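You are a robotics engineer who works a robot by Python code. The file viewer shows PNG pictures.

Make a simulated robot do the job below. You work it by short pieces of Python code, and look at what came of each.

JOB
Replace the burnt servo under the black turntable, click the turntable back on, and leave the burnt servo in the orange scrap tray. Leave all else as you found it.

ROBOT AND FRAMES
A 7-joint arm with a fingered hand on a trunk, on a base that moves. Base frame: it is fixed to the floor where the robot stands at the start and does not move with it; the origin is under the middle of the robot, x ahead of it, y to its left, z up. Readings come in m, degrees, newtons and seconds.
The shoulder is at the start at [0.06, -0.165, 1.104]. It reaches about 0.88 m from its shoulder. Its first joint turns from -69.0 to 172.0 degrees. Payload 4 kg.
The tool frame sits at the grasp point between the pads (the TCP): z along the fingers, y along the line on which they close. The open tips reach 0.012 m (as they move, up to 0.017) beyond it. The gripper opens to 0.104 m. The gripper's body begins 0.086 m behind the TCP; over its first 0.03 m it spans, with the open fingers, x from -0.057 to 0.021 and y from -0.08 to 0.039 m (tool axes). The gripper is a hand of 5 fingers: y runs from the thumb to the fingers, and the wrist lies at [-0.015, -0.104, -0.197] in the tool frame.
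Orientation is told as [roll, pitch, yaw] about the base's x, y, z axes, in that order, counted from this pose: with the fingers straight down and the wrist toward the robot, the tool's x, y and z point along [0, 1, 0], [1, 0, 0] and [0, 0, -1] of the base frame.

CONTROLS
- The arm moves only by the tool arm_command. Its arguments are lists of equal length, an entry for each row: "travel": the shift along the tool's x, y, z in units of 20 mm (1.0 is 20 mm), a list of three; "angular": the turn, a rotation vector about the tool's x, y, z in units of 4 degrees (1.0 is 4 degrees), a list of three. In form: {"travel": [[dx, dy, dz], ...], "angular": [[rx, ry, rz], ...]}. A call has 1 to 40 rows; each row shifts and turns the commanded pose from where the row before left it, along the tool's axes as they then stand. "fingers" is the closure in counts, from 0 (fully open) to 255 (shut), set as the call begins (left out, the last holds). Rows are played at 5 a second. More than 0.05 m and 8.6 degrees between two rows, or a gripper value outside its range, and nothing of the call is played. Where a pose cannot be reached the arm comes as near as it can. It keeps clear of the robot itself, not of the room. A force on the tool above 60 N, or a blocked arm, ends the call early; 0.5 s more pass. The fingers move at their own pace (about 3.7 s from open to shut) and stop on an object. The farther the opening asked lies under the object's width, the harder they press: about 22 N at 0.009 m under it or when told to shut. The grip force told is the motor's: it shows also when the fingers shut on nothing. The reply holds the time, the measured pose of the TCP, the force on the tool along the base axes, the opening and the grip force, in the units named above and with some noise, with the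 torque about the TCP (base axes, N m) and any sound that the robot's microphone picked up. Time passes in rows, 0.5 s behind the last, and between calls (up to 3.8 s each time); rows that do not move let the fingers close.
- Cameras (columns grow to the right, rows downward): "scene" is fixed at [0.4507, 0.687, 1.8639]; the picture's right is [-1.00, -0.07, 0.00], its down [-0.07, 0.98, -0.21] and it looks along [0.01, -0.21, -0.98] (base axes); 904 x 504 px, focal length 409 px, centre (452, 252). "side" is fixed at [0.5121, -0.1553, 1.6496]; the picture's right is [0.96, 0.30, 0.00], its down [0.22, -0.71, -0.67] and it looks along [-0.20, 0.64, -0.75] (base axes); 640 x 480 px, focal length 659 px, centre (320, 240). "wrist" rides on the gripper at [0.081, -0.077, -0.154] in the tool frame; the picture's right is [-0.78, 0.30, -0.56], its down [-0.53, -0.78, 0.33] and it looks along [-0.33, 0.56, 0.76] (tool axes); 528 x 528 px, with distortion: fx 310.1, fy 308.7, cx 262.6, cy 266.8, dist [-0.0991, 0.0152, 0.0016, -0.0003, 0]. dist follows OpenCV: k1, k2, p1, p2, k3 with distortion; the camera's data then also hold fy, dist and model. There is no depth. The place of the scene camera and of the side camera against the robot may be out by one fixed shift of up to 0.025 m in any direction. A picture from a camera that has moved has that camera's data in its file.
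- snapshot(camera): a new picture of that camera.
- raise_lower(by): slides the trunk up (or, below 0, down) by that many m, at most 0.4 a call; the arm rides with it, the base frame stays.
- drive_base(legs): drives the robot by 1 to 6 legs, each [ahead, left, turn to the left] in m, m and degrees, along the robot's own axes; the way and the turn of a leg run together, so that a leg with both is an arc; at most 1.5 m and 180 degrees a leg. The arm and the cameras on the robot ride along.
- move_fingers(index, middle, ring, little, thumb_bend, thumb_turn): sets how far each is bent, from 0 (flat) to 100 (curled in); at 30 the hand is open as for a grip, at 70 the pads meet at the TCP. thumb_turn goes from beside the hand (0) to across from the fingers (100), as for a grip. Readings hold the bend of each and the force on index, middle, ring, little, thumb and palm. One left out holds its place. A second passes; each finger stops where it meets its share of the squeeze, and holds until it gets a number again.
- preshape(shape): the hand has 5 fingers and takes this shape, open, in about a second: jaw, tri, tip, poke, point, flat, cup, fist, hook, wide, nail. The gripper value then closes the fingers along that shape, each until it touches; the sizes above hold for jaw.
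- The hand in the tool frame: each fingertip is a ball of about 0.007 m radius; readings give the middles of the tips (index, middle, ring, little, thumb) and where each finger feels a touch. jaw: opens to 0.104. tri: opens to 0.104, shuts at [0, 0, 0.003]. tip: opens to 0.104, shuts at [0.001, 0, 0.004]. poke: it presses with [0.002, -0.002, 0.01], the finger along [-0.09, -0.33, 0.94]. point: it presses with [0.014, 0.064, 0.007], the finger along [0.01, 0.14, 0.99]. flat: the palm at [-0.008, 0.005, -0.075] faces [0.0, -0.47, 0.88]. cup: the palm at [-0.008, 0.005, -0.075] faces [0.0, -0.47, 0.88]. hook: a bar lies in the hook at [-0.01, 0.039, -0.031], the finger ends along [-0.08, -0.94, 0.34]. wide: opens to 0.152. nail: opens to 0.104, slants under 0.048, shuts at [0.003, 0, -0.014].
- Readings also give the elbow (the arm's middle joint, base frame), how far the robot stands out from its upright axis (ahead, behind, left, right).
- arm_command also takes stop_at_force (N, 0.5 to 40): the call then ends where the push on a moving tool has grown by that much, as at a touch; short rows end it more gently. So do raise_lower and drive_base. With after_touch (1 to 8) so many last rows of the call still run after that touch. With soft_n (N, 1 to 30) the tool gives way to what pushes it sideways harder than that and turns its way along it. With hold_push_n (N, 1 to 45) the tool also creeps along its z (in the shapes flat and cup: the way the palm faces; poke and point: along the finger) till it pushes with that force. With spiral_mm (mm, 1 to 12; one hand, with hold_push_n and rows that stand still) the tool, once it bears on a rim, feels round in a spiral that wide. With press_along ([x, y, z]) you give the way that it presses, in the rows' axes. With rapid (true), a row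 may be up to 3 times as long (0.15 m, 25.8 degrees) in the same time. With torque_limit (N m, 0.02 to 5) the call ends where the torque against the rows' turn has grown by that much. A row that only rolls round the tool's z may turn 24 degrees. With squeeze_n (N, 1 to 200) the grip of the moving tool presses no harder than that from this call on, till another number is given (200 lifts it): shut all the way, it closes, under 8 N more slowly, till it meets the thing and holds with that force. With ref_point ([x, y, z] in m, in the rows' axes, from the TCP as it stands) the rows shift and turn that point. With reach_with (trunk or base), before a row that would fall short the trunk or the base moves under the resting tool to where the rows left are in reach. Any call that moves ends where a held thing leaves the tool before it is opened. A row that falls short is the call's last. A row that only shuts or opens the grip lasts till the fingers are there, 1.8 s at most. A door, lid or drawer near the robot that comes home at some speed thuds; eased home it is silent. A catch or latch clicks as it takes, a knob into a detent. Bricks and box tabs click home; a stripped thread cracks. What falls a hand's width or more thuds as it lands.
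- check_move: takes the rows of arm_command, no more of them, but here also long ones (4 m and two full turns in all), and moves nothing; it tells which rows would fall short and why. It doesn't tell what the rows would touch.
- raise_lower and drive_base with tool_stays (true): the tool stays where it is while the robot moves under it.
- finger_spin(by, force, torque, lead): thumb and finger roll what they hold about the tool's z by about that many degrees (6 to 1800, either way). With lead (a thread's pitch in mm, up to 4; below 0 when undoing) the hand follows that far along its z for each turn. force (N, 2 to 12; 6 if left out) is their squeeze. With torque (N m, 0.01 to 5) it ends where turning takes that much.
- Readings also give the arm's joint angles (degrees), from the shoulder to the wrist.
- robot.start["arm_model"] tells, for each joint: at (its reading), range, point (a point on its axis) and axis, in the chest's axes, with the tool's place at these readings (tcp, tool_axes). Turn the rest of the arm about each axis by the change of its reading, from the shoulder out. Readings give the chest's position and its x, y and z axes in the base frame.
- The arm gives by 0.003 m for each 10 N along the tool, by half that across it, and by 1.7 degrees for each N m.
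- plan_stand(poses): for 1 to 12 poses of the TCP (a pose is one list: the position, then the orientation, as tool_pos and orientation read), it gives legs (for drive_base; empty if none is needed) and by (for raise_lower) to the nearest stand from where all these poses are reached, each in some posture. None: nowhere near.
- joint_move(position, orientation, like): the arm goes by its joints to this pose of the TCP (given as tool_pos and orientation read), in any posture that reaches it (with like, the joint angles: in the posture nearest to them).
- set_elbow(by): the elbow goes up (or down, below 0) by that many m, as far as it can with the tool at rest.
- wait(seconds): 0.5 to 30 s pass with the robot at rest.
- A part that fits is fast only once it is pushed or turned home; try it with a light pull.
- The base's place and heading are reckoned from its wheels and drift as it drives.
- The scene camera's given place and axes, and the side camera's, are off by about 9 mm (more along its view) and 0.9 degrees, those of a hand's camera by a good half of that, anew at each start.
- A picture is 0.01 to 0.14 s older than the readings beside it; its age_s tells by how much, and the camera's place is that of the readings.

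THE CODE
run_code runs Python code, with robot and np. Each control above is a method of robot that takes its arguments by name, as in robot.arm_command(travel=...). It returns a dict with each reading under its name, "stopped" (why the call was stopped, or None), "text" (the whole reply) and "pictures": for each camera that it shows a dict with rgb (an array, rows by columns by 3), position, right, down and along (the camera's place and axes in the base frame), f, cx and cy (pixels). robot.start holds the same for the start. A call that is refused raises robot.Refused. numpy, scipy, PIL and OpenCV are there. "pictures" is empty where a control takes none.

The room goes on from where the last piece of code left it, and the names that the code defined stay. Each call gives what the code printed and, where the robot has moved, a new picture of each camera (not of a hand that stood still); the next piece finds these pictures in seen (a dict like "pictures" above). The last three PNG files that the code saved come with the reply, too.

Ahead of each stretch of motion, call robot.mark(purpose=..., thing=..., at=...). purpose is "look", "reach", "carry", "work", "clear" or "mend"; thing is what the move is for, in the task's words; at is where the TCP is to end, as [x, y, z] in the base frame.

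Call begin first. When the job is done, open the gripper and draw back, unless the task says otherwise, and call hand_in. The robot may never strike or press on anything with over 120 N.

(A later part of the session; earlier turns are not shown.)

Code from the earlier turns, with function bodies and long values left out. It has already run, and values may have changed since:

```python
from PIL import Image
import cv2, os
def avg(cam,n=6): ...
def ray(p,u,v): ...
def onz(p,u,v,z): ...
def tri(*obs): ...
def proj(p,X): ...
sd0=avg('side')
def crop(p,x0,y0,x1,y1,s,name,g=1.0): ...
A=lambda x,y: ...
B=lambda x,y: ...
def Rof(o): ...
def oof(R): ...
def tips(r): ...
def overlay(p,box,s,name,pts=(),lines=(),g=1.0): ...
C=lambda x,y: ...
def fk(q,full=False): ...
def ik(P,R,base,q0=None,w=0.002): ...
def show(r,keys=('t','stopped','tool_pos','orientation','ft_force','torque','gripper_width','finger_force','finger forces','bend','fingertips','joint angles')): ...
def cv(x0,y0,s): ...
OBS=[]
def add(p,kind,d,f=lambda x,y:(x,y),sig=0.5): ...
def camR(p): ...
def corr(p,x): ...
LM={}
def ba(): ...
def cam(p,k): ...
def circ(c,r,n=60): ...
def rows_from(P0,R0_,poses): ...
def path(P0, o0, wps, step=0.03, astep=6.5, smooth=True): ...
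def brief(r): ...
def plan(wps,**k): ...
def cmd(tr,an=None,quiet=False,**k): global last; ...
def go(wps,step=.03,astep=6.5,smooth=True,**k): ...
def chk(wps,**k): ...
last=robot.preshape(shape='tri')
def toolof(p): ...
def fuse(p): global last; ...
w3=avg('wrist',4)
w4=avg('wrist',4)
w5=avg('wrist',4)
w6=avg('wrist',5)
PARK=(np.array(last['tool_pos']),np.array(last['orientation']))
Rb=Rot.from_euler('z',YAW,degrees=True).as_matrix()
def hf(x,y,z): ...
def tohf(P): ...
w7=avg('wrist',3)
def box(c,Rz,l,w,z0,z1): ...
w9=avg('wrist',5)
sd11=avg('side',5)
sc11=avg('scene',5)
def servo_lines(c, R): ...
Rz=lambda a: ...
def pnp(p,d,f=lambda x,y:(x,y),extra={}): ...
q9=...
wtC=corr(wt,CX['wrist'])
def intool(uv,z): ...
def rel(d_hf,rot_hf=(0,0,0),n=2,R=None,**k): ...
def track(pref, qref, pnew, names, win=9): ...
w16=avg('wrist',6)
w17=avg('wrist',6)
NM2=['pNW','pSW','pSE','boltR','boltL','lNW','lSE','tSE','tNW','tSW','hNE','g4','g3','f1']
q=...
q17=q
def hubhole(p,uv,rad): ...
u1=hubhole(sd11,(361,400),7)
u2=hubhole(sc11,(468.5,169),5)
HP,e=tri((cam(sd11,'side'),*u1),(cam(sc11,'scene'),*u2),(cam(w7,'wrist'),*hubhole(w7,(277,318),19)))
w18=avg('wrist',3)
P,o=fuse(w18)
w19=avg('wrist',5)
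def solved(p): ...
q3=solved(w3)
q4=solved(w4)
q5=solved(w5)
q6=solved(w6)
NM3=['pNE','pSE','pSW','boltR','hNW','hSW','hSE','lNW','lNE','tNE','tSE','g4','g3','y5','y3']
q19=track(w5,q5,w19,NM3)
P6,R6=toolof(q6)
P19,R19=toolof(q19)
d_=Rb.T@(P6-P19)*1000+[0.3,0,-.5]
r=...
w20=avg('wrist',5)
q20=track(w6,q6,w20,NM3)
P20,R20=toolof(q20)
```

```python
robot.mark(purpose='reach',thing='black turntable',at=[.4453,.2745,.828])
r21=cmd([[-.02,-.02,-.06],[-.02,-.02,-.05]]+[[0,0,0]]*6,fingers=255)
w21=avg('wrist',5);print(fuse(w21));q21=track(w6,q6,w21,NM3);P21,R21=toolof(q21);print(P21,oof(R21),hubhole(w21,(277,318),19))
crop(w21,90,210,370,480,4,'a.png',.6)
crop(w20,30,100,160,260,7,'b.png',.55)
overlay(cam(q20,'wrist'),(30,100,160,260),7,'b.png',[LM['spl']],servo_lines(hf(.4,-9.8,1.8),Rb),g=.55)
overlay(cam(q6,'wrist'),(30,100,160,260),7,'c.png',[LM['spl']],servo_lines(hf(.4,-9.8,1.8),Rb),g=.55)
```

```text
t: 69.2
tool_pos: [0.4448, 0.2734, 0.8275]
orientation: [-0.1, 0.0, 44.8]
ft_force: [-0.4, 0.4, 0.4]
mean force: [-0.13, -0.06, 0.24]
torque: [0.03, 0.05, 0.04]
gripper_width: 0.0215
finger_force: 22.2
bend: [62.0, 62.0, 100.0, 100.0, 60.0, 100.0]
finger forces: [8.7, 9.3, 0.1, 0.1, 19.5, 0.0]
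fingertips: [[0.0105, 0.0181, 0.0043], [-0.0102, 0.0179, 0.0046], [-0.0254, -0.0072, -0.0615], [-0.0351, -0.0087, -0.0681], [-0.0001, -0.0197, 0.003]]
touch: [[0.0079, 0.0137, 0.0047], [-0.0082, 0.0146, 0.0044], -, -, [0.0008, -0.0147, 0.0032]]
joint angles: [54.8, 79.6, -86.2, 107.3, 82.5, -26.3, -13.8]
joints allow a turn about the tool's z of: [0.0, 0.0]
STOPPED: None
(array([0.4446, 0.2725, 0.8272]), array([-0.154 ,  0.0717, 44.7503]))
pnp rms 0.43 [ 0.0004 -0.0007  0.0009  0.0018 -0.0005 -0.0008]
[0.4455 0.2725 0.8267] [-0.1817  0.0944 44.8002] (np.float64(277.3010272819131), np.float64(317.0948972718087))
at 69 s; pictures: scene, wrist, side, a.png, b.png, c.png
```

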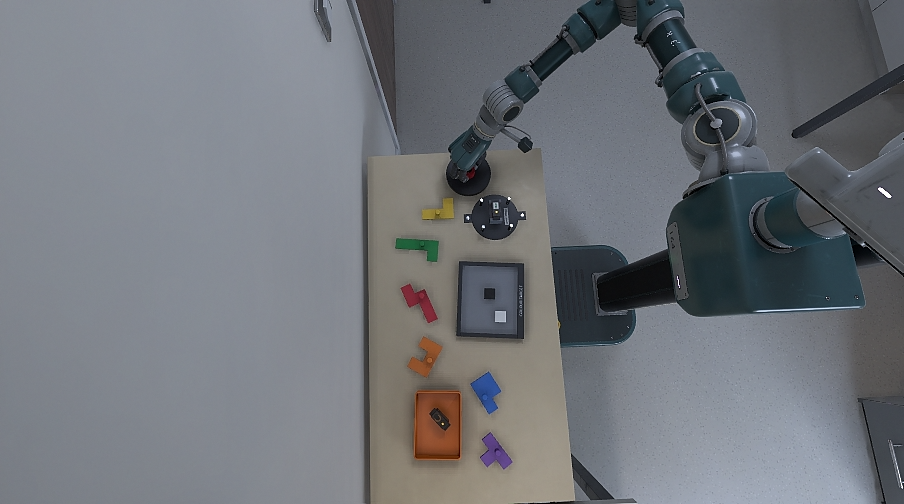

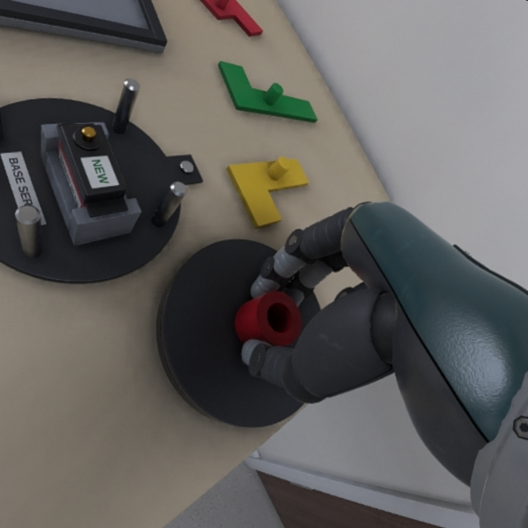

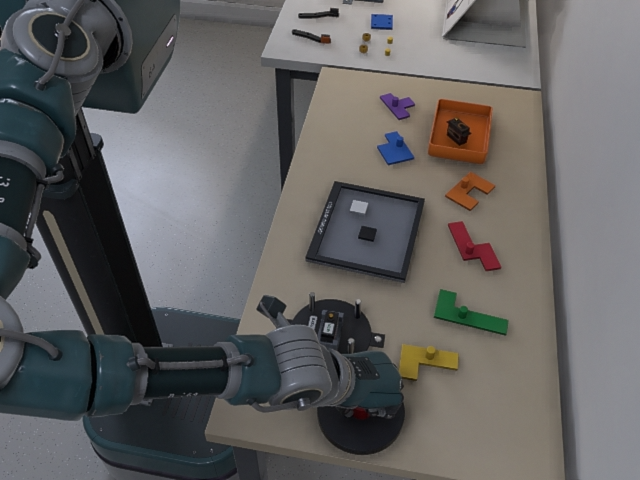

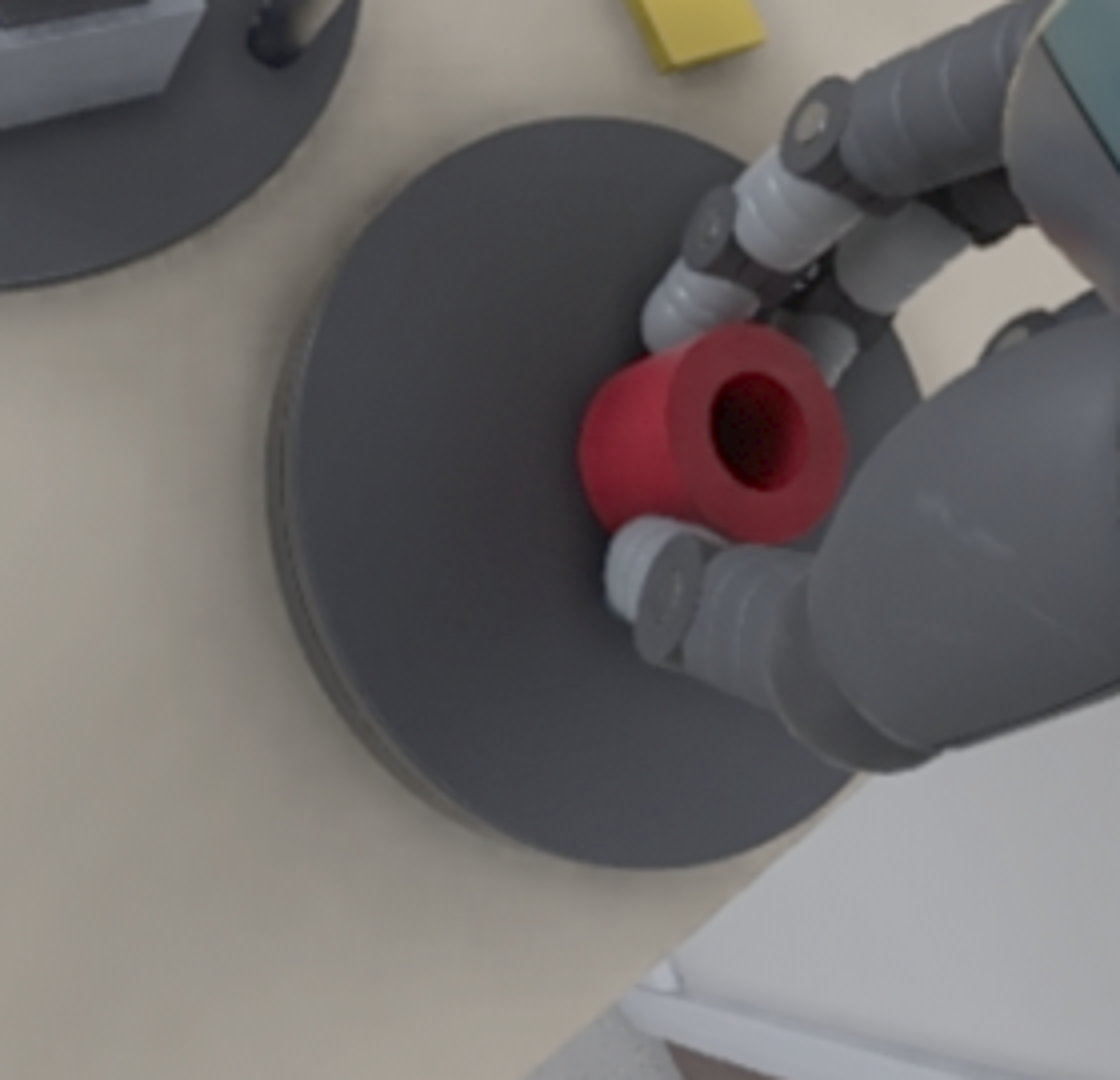

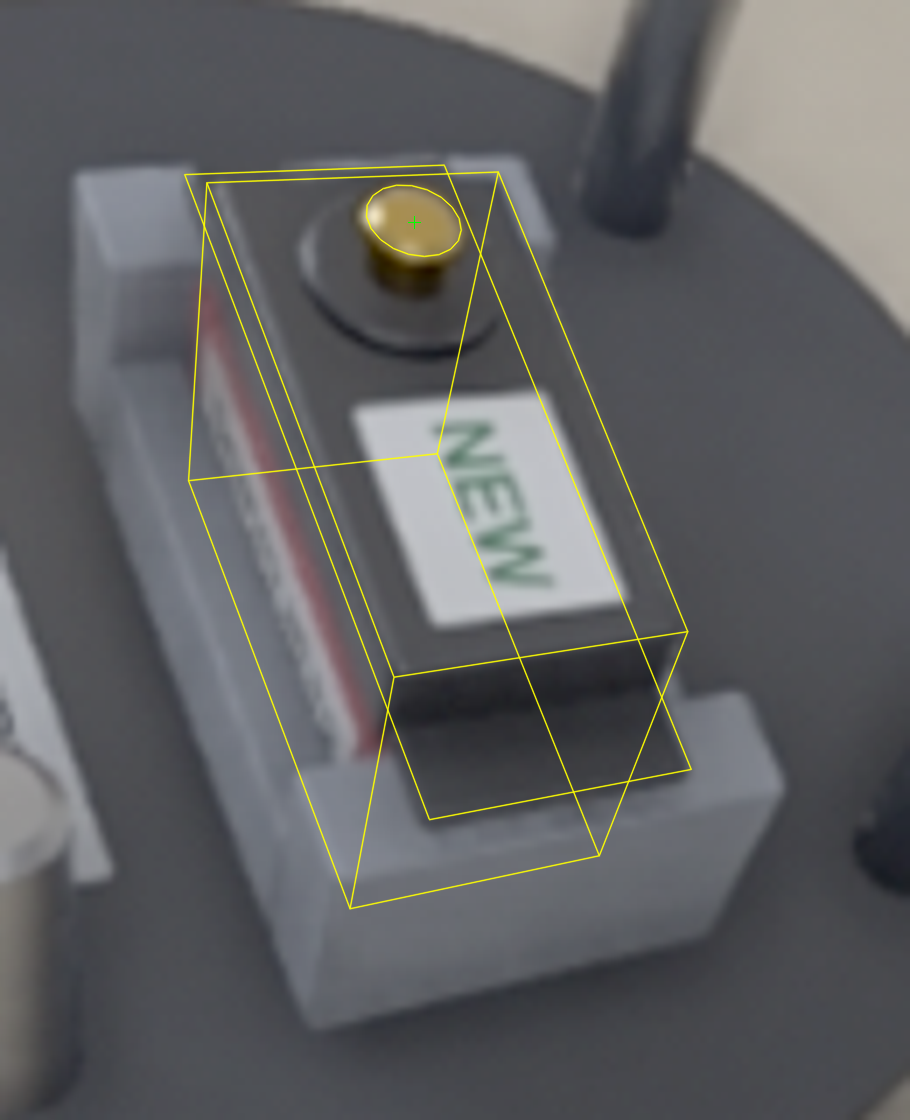

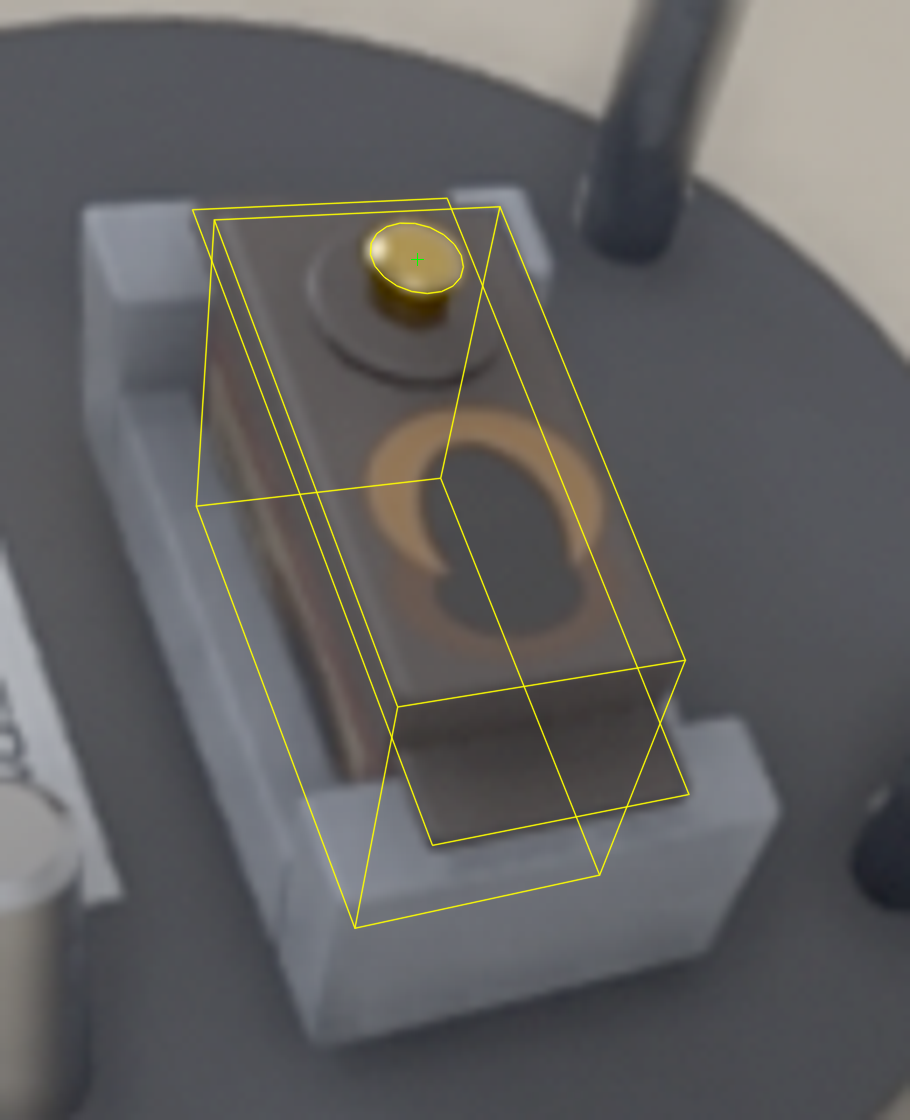

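```python
robot.mark(purpose='carry',thing='black turntable',at=[.3675,.3865,.8635])
r22=go([[.4446,.2725,.893,0,0,44.8],[.3675,.3865,.900,0,0,45.3],[.3675,.3865,.882,0,0,45.3]],step=.018)
w22=avg('wrist',6);print(fuse(w22))
crop(w22,40,160,370,480,3.6,'a.png',.55)
sd22=avg('side',4);crop(sd22,270,240,400,380,7,'b.png',.6)
```

```text
t: 72.6
tool_pos: [0.3653, 0.3884, 0.8834]
orientation: [0.1, 0.0, 45.7]
ft_force: [-0.3, -0.6, -1.0]
torque: [0.02, 0.0, -0.02]
gripper_width: 0.0205
finger_force: 22.4
bend: [62.0, 61.0, 100.0, 100.0, 60.0, 100.0]
finger forces: [9.8, 11.9, 0.1, 0.0, 20.1, 0.0]
fingertips: [[0.0105, 0.0181, 0.0043], [-0.0083, 0.0181, 0.0033], [-0.0251, -0.0053, -0.0655], [-0.0365, -0.005, -0.0703], [-0.0001, -0.0197, 0.003]]
touch: [[0.0071, 0.0138, 0.0045], [-0.0064, 0.0141, 0.004], -, -, [0.0014, -0.0151, 0.0032]]
joint angles: [53.0, 78.0, -81.4, 132.9, 48.4, -41.0, 27.5]
joints allow a turn about the tool's z of: [120.0, -210.0]
STOPPED: None
(array([0.3659, 0.3877, 0.883 ]), array([ 0.0328,  0.0481, 45.6731]))
at 73 s; pictures: scene, wrist, side, a.png, b.png
```

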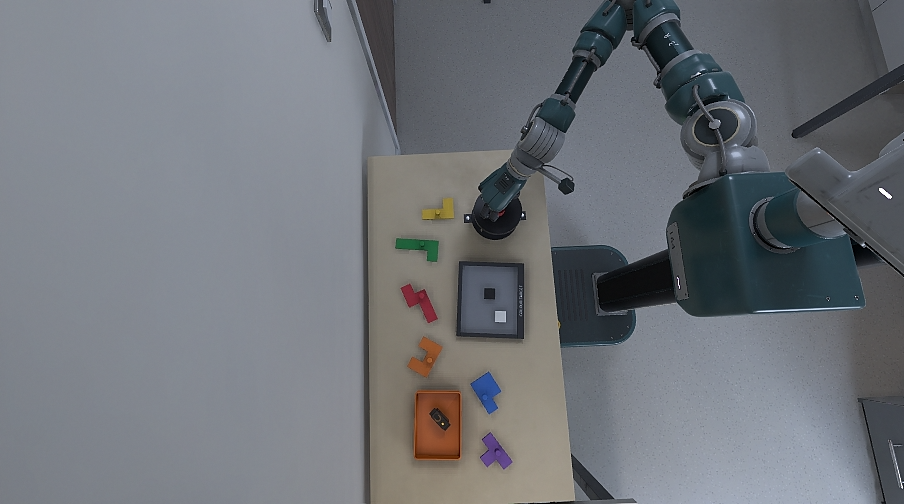

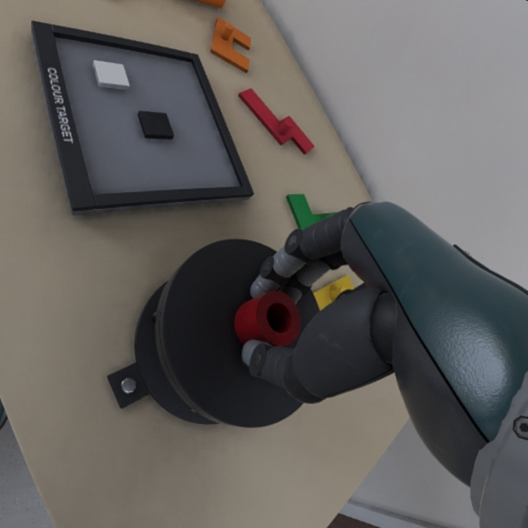

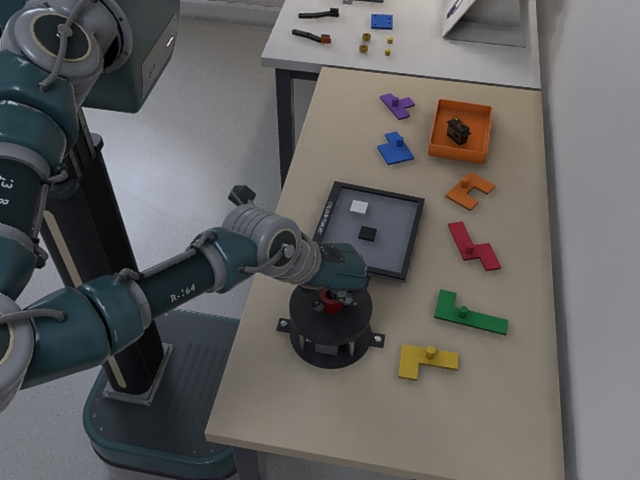

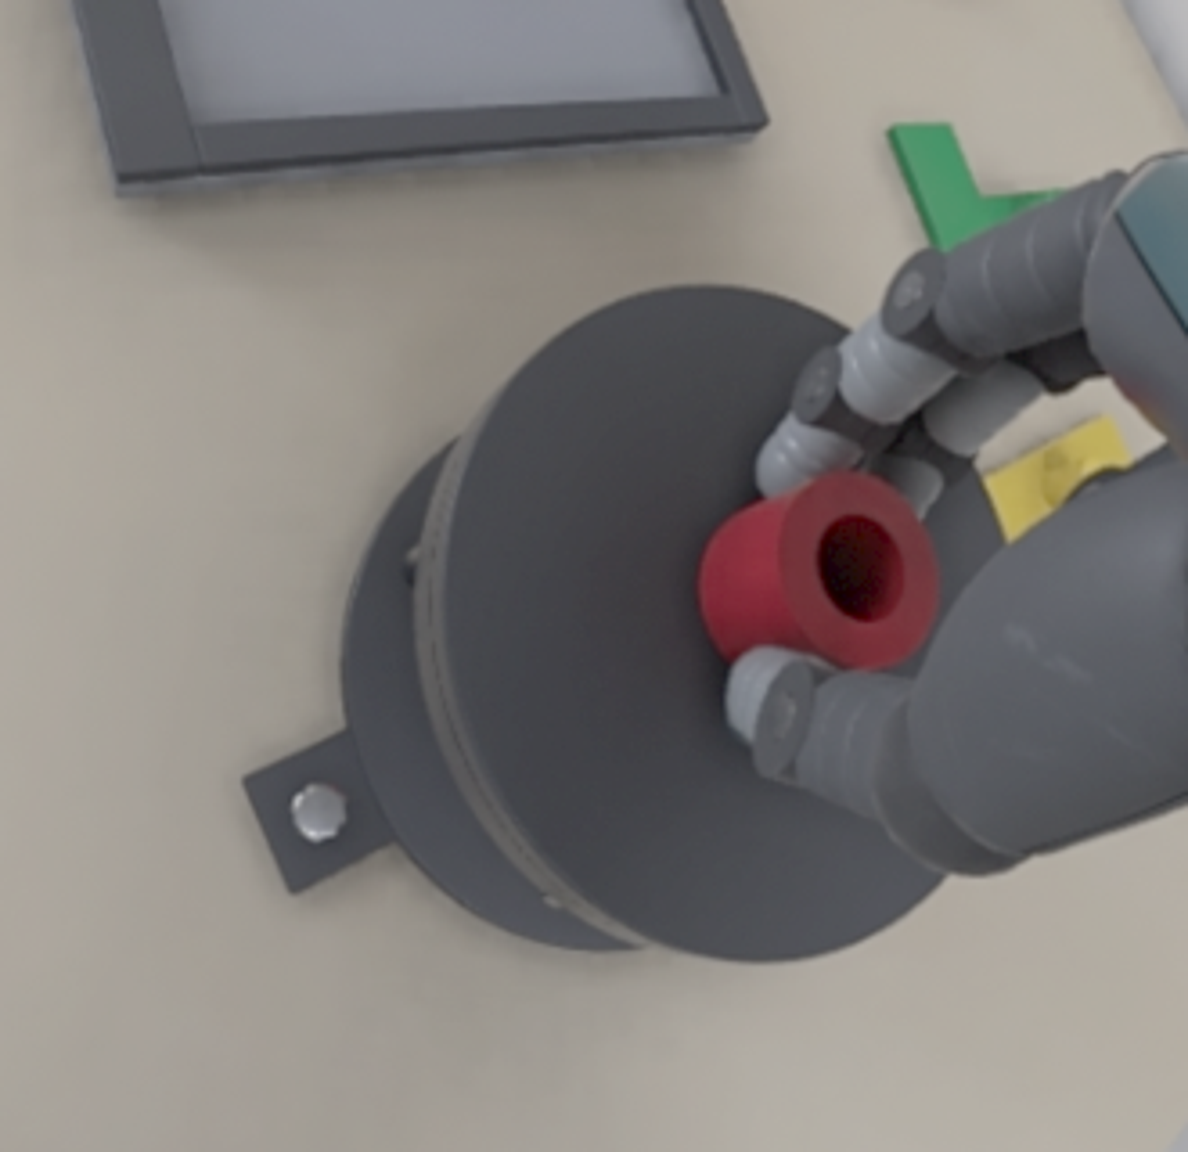

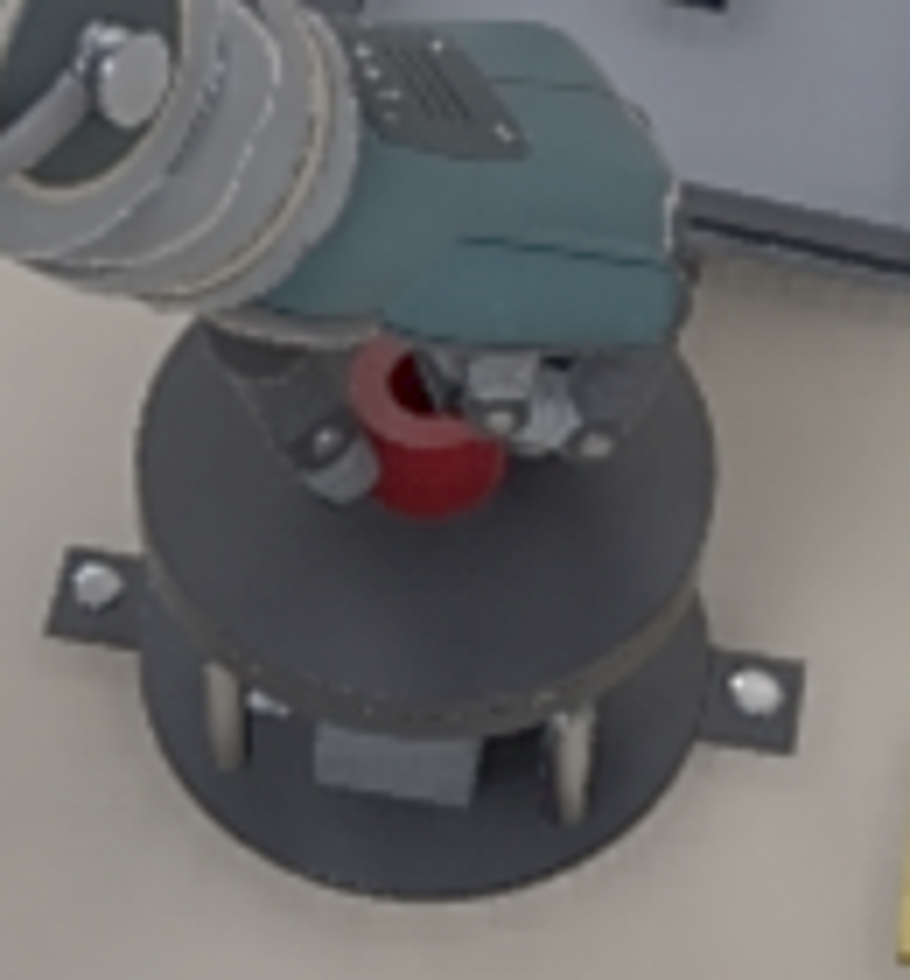

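```python
def patch(p,X,half,res=.00025):
    g_=np.arange(-half,half+1)*res;xx,yy=np.meshgrid(g_,g_);P=np.c_[xx.ravel(),yy.ravel(),0*xx.ravel()]+X
    uv=proj(p,P).astype(np.float32).reshape(len(g_),len(g_),2)
    return cv2.remap(p['rgb'].astype(np.float32),uv[...,0],uv[...,1],cv2.INTER_CUBIC,borderMode=cv2.BORDER_REPLICATE)
def track2(qref,pnew,names):
    d={};a=cam(qref,'wrist');b=cam(pnew,'wrist')
    for n in names:
        m=cv2.matchTemplate(patch(b,LM[n],54),patch(a,LM[n],30),cv2.TM_CCOEFF_NORMED)
        j,i=np.unravel_index(m.argmax(),m.shape)
        if m.max()>.85 and 0<i<48 and 0<j<48:
            di=.5*(m[j,i-1]-m[j,i+1])/(m[j,i-1]-2*m[j,i]+m[j,i+1]);dj=.5*(m[j-1,i]-m[j+1,i])/(m[j-1,i]-2*m[j,i]+m[j+1,i])
            d[n]=tuple(proj(b,LM[n]+np.array([i+di-24,j+dj-24,0])*.00025)[0])
    print(len(d),'of',len(names),end=' ')
    return pnp(pnew,d)
NM4=['boltL','tNW','tSW','f1','f2','f3','g4','g5','r5','r2','o2']
def rimfit(p,c0,R,r0=.0595,angs=np.arange(0,360,4)):
    # top rim of the disc in the tool frame: radial edge search
    out=[]
    g_=cv2.cvtColor(p['rgb'],cv2.COLOR_RGB2GRAY).astype(np.float32)
    for t in np.radians(angs):
        rr=np.linspace(r0-.004,r0+.004,81);P=c0+np.c_[rr*np.cos(t),rr*np.sin(t),0*rr]
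        uv=proj(wtC,P).astype(np.float32);v=cv2.remap(g_,uv[None,:,0],uv[None,:,1],cv2.INTER_CUBIC)[0]
        dv=np.convolve(np.gradient(v),np.ones(7)/7,'same');i=dv.argmax();out.append((np.degrees(t),uv[i],dv[i]))
    return out
q22=track2(q3,w22,NM4);q4b=track2(q3,w4,NM4)
P3,R3=toolof(q3);P22,R22=toolof(q22);print(tohf(P3),oof(R3),tohf(P22),oof(R22),tohf(toolof(q4b)[0]),tohf(toolof(q4)[0]))
h3=intool(hubhole(w3,(277,318),19),-(LM['hub'][2]-P3[2]));zz=h3[2]-.0022
for w in(w3,w4,w5,w6,w21,w22):
    u=hubhole(w,(277,318),19);u=hubhole(w,u,18);print(u)
def hh(w):
    u=(277,318)
    for _ in range(3):u=hubhole(w,u,18)
    return u
h3=intool(hh(w3),h3[2]);h22=intool(hh(w22),zz);print(h3,h22,tohf(P3+R3@h3),tohf(P22+R22@h22))
crop(w22,140,225,330,440,5,'a.png',.55);crop(w3,140,225,330,440,5,'b.png',.55)
```

```text
11 of 11 pnp rms 0.27 [ 0.0003 -0.0008  0.0001  0.0005  0.0004  0.0003]
11 of 11 pnp rms 0.48 [-0.0018  0.0005  0.0006 -0.0001 -0.001  -0.0002]
[ 0.5  0.9 65.2] [-0.0202 -0.0467 45.3005] [-0.3  2.3 83. ] [-0.0362  0.0565 45.6402] [ 0.6 -0.7 90.1] [ 0.4 -0.7 91.5]
(np.float64(275.1283591527031), np.float64(318.0969807145115))
(np.float64(275.5627493351064), np.float64(317.6712932180851))
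(np.float64(276.3935850030097), np.float64(318.69696448533836))
(np.float64(275.9177069645204), np.float64(319.26441360052564))
(np.float64(277.3010272819131), np.float64(317.0948972718087))
(np.float64(277.0279613828466), np.float64(316.9123102191243))
[ 0.0002  0.0001 -0.0073] [ 0.0005  0.0002 -0.0095] [ 0.4  1.1 72.5] [-0.4  2.9 92.5]
at 73 s; pictures: a.png, b.png
```

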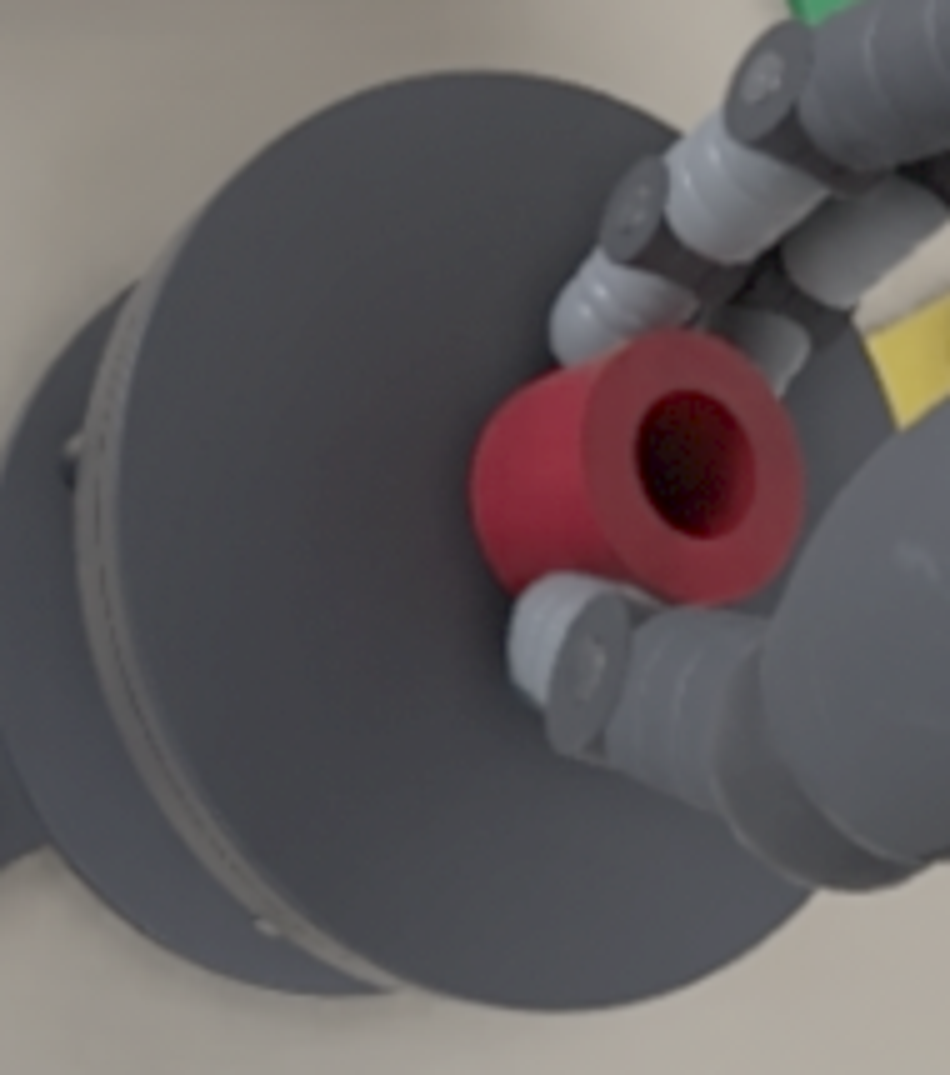

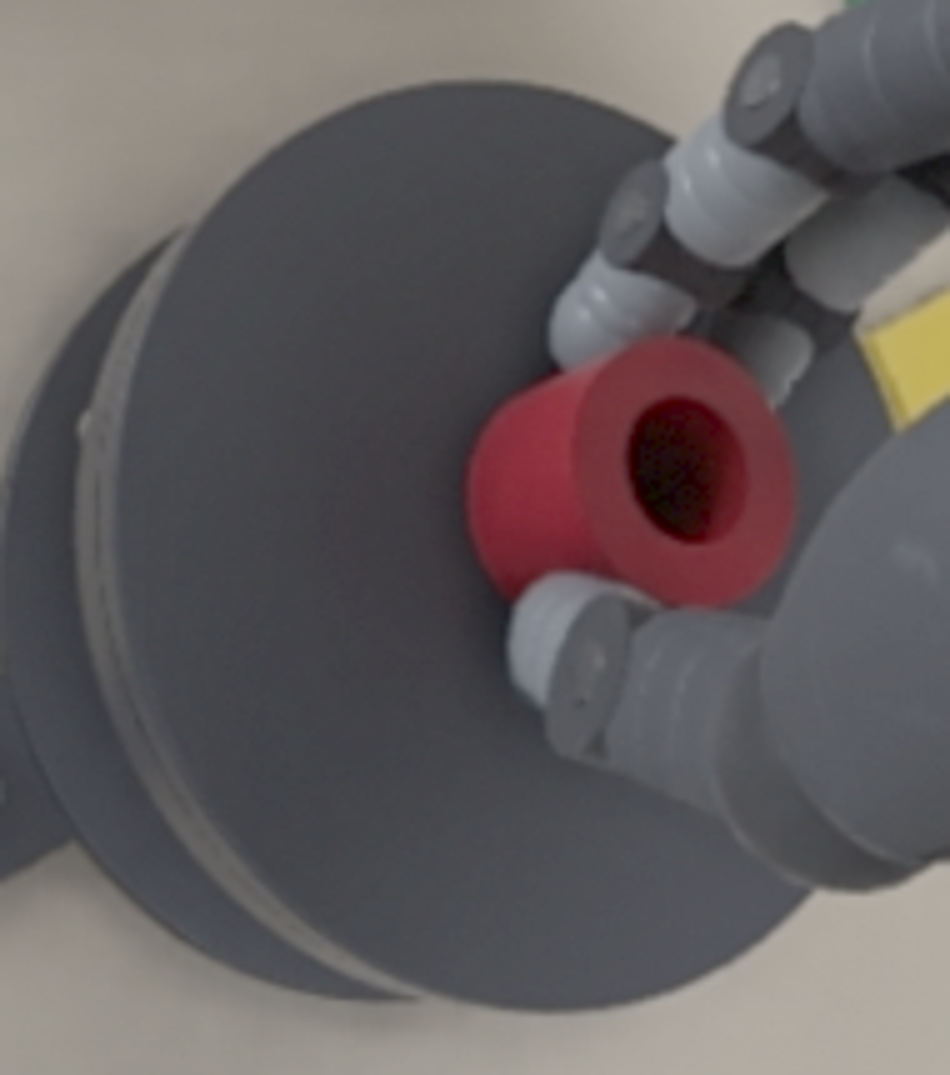

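```python
R=Rof(last['orientation'])
tr=[R.T@Rb@np.array(d_)/20 for d_ in [[.4,-1.0,-3]]*2+[[0,0,-2]]*8]
r23=cmd(tr,stop_at_force=4)
w23=avg('wrist',6);print(fuse(w23))
def hubstate(w):
    q=track2(q3,w,NM4);P,R=toolof(q);u=hh(w);print('tool',tohf(P),oof(R),'hub',tohf(P+R@intool(u,zz)),np.round(u,2));return q
q23=hubstate(w23)
crop(w23,90,210,370,480,4,'a.png',.55)
sd23=avg('side',4);crop(sd23,270,270,400,380,9,'b.png',.6)
```

```text
t: 75.4
tool_pos: [0.3673, 0.3866, 0.8631]
orientation: [0.1, -0.1, 45.8]
ft_force: [-0.1, 2.7, -1.7]
torque: [0.04, -0.07, 0.04]
gripper_width: 0.021
finger_force: 21.7
bend: [62.0, 62.0, 100.0, 100.0, 59.0, 100.0]
finger forces: [13.5, 13.3, 0.0, 0.0, 20.7, 0.0]
fingertips: [[0.0091, 0.0183, 0.004], [-0.0083, 0.0181, 0.0033], [-0.0251, -0.0053, -0.0655], [-0.0365, -0.005, -0.0703], [-0.0001, -0.0197, 0.003]]
touch: [[0.0061, 0.0146, 0.0032], [-0.0061, 0.0134, 0.0037], -, -, [0.001, -0.0149, 0.0028]]
joint angles: [50.5, 77.0, -82.2, 130.6, 45.2, -38.5, 28.1]
joints allow a turn about the tool's z of: [130.0, -210.0]
heard: snap
stopped in row 10: the force on the tool changed by as much as was asked; the commanded pose now lies on the row's line, as far along as the tool got
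STOPPED: stopped in row 10: the force on the tool changed by as much as was asked; the commanded pose now lies on the row's line, as far along as the tool got
(array([0.3679, 0.3864, 0.8633]), array([ 0.0395, -0.0135, 45.7534]))
11 of 11 pnp rms 0.24 [-0.0006  0.0002  0.0002 -0.      0.0001  0.0002]
tool [ 0.8  0.5 63. ] [-0.0196  0.0682 45.6972] hub [ 0.6  1.1 72.5] [276.94 316.91]
at 75 s; pictures: scene, wrist, side, a.png, b.png
```

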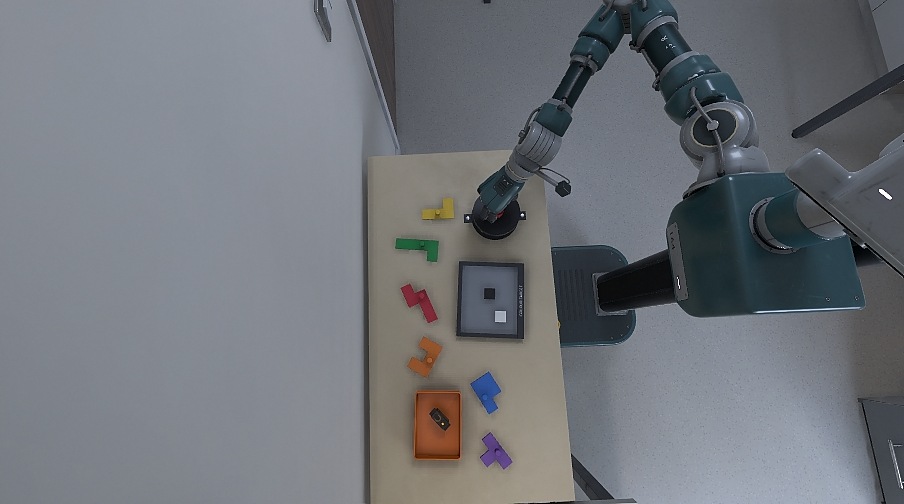

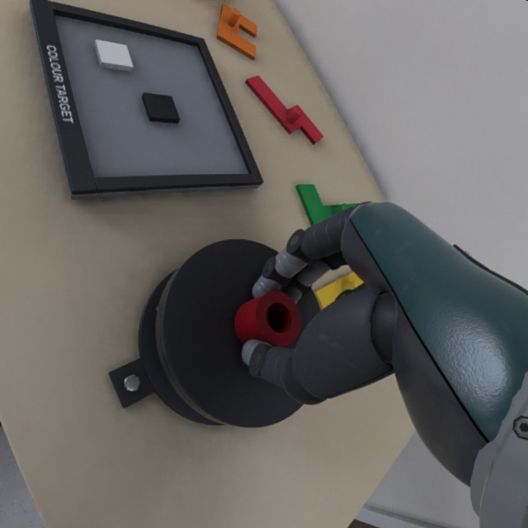

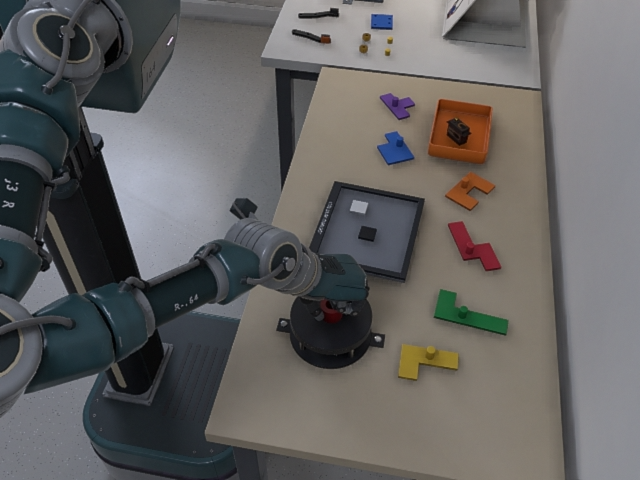

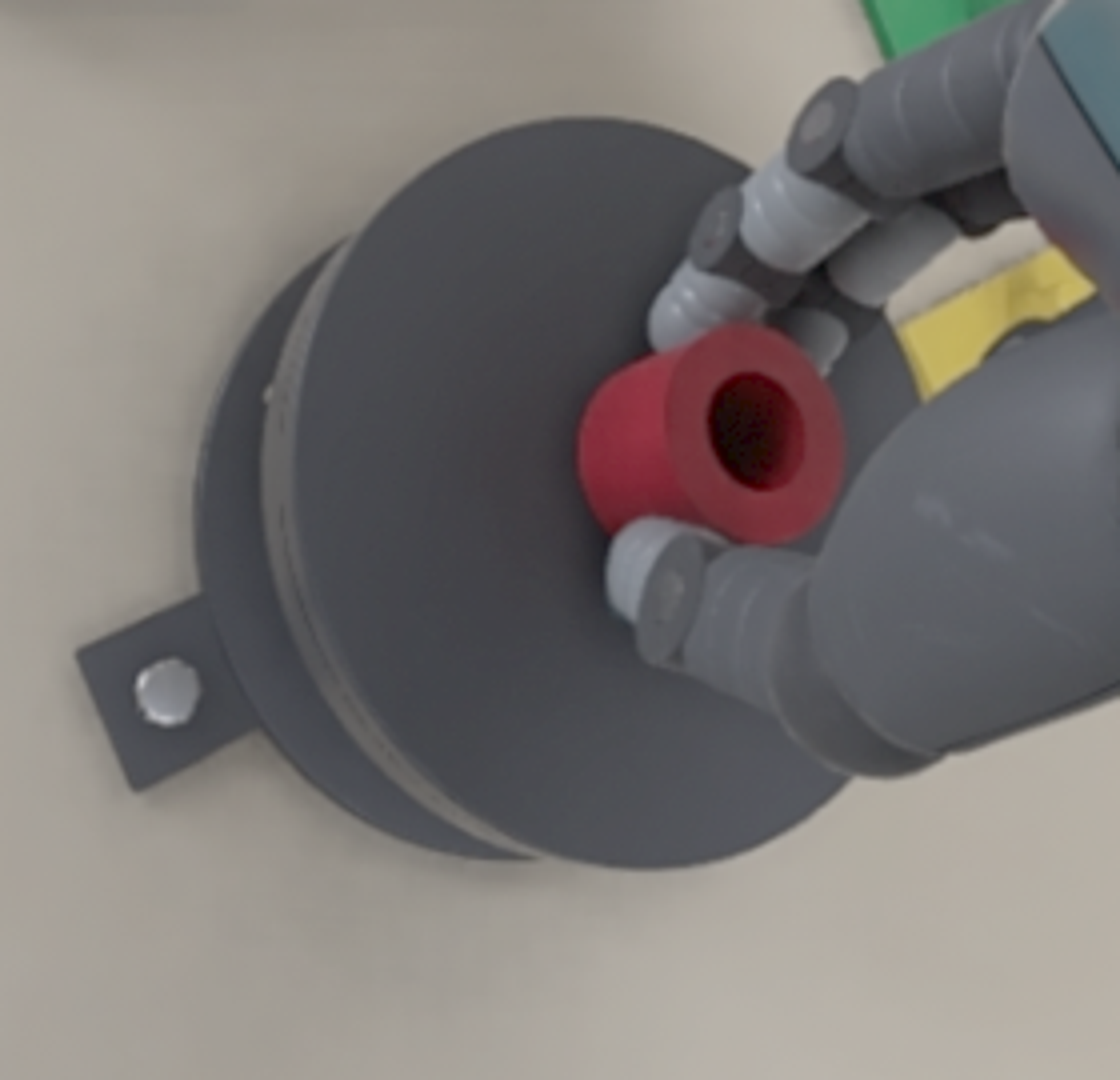

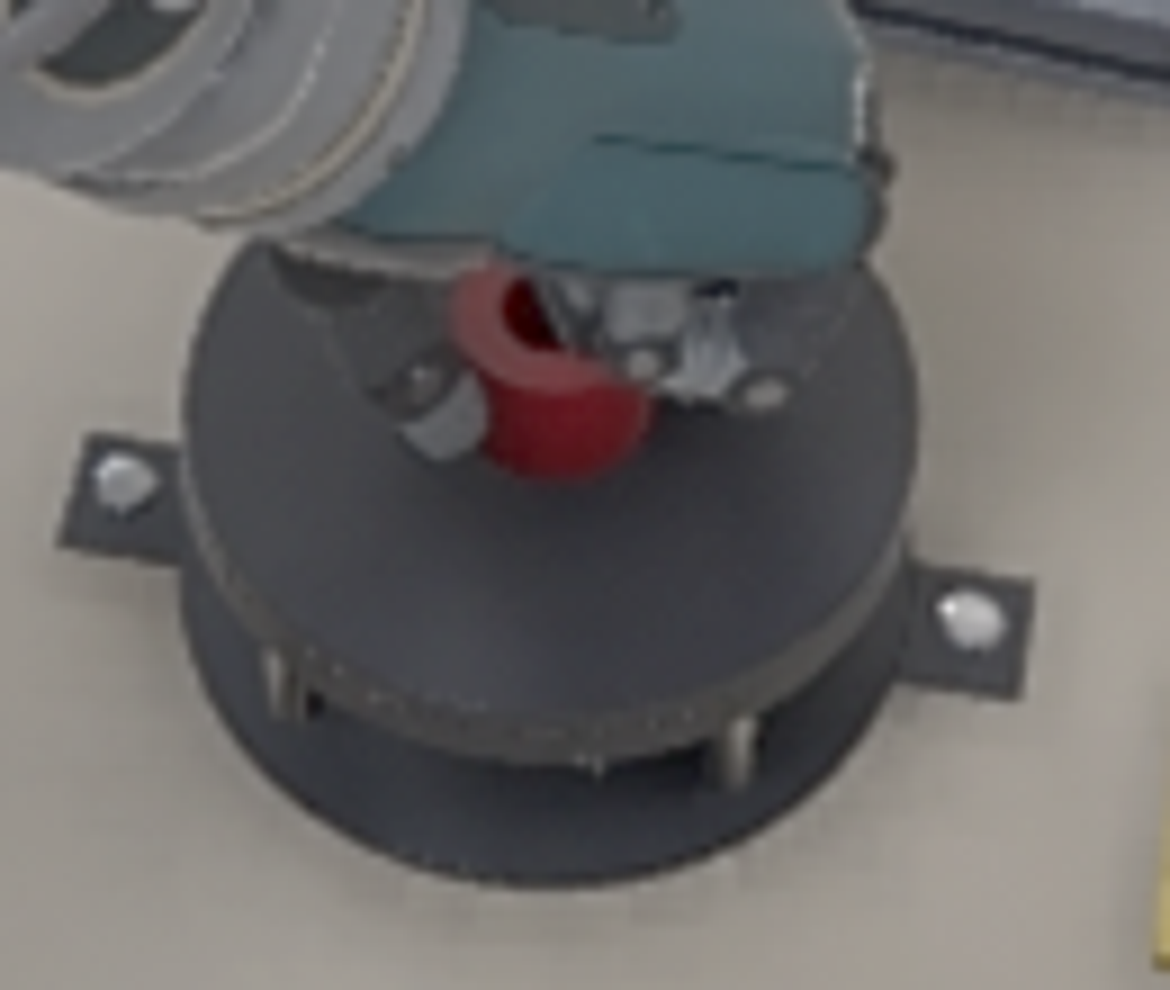

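```python
robot.mark(purpose='work',thing='black turntable',at=[.3679,.3866,.8645])
R=Rof(last['orientation'])
r24=cmd([R.T@Rb@np.array([0,.3,1.1])/20]+[[0,0,0]]*3,stop_at_force=4)
w24=avg('wrist',6);print(fuse(w24));q24=hubstate(w24)
```

```text
t: 76.3
tool_pos: [0.3679, 0.3862, 0.8636]
orientation: [0.1, 0.0, 45.8]
ft_force: [1.3, 1.5, -3.7]
mean force: [0.54, 2.93, -3.63]
torque: [0.02, -0.04, 0.05]
gripper_width: 0.0208
finger_force: 21.5
bend: [61.0, 61.0, 100.0, 100.0, 60.0, 100.0]
finger forces: [11.5, 12.4, 0.0, 0.0, 19.3, 0.0]
fingertips: [[0.0091, 0.0183, 0.004], [-0.0083, 0.0181, 0.0033], [-0.0251, -0.0053, -0.0655], [-0.0365, -0.005, -0.0703], [0.0007, -0.0197, 0.0036]]
touch: [[0.0077, 0.0146, 0.0035], [-0.0059, 0.0145, 0.0041], -, -, [0.0009, -0.0151, 0.0029]]
joint angles: [50.5, 77.1, -82.2, 130.6, 45.4, -38.5, 27.9]
joints allow a turn about the tool's z of: [130.0, -210.0]
STOPPED: None
(array([0.3687, 0.3863, 0.8637]), array([ 0.0473,  0.0013, 45.7329]))
11 of 11 pnp rms 0.33 [-0.0008  0.001  -0.0003 -0.0007 -0.0007 -0.0007]
tool [ 0.8 -0.1 63.1] [-0.0111  0.0672 45.6882] hub [ 0.3  1.  72.6] [276.01 316.21]
at 76 s; pictures: scene, wrist, side
```

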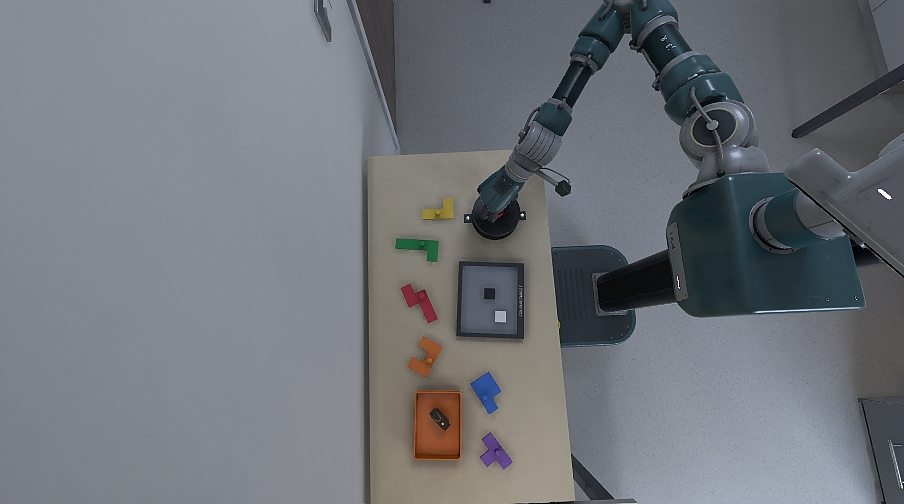

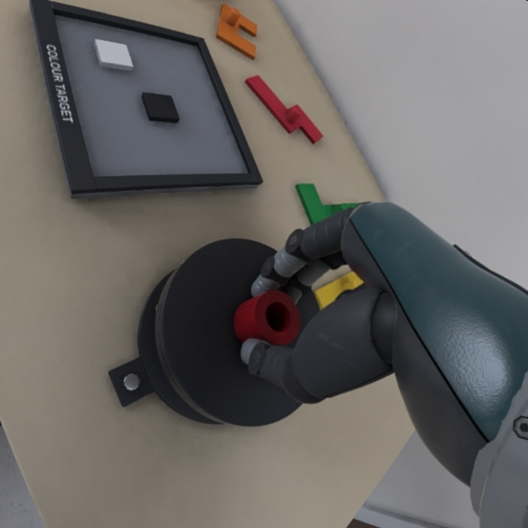

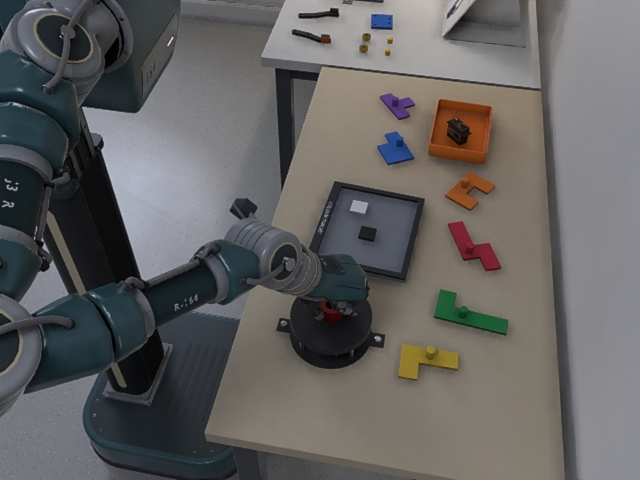

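```python
robot.mark(purpose='clear',thing='black turntable',at=[.3687,.3863,1.0])
r=cmd([[0,0,0]],fingers=150,quiet=True);print(r['gripper_width'],r['ft_force'],r['tool_pos'],r.get('heard'))
if r['gripper_width']>.036:
    P=last['tool_pos']
    r25=go([[P[0],P[1],1.0,0,0,45.7]],step=.025,fingers=0)
sdE=avg('side',5);scE=avg('scene',5);wE=avg('wrist',4)
crop(sdE,270,270,400,380,9,'a.png',.6)
print(hubhole(sd0,(331,303.5),7),hubhole(sdE,(331,303.5),7))
df=np.abs(sdE['rgb'].astype(int)-sd0['rgb'].astype(int)).clip(0,85)*3
Image.fromarray(df.astype(np.uint8)).resize((1280,960)).save('b.png')
crop(sdE,400,80,520,180,8,'c.png',.8)
```

```text
0.0433 [0.7, 0.1, 0.7] [0.3681, 0.3851, 0.8649] None
t: 80.0
tool_pos: [0.3663, 0.3861, 1.0004]
orientation: [0.0, 0.0, 45.7]
ft_force: [0.3, 0.3, -0.5]
torque: [0.01, -0.03, -0.02]
gripper_width: 0.0985
finger_force: 0.1
bend: [30.0, 30.0, 95.0, 96.0, 34.0, 97.0]
finger forces: [0.0, 0.0, 0.0, 0.0, 0.0, 0.0]
fingertips: [[0.0094, 0.0585, 0.0028], [-0.0094, 0.0593, 0.004], [-0.025, -0.0068, -0.0541], [-0.0359, -0.0079, -0.062], [0.0004, -0.059, 0.0029]]
joint angles: [64.8, 82.8, -69.4, 139.2, 72.3, -54.3, 20.6]
joints allow a turn about the tool's z of: [10.0, -210.0]
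STOPPED: None
(np.float64(331.03476190154953), np.float64(303.91668072073776)) (np.float64(331.04874582694214), np.float64(303.90386928930195))
at 80 s; pictures: scene, wrist, side, a.png, b.png, c.png
```

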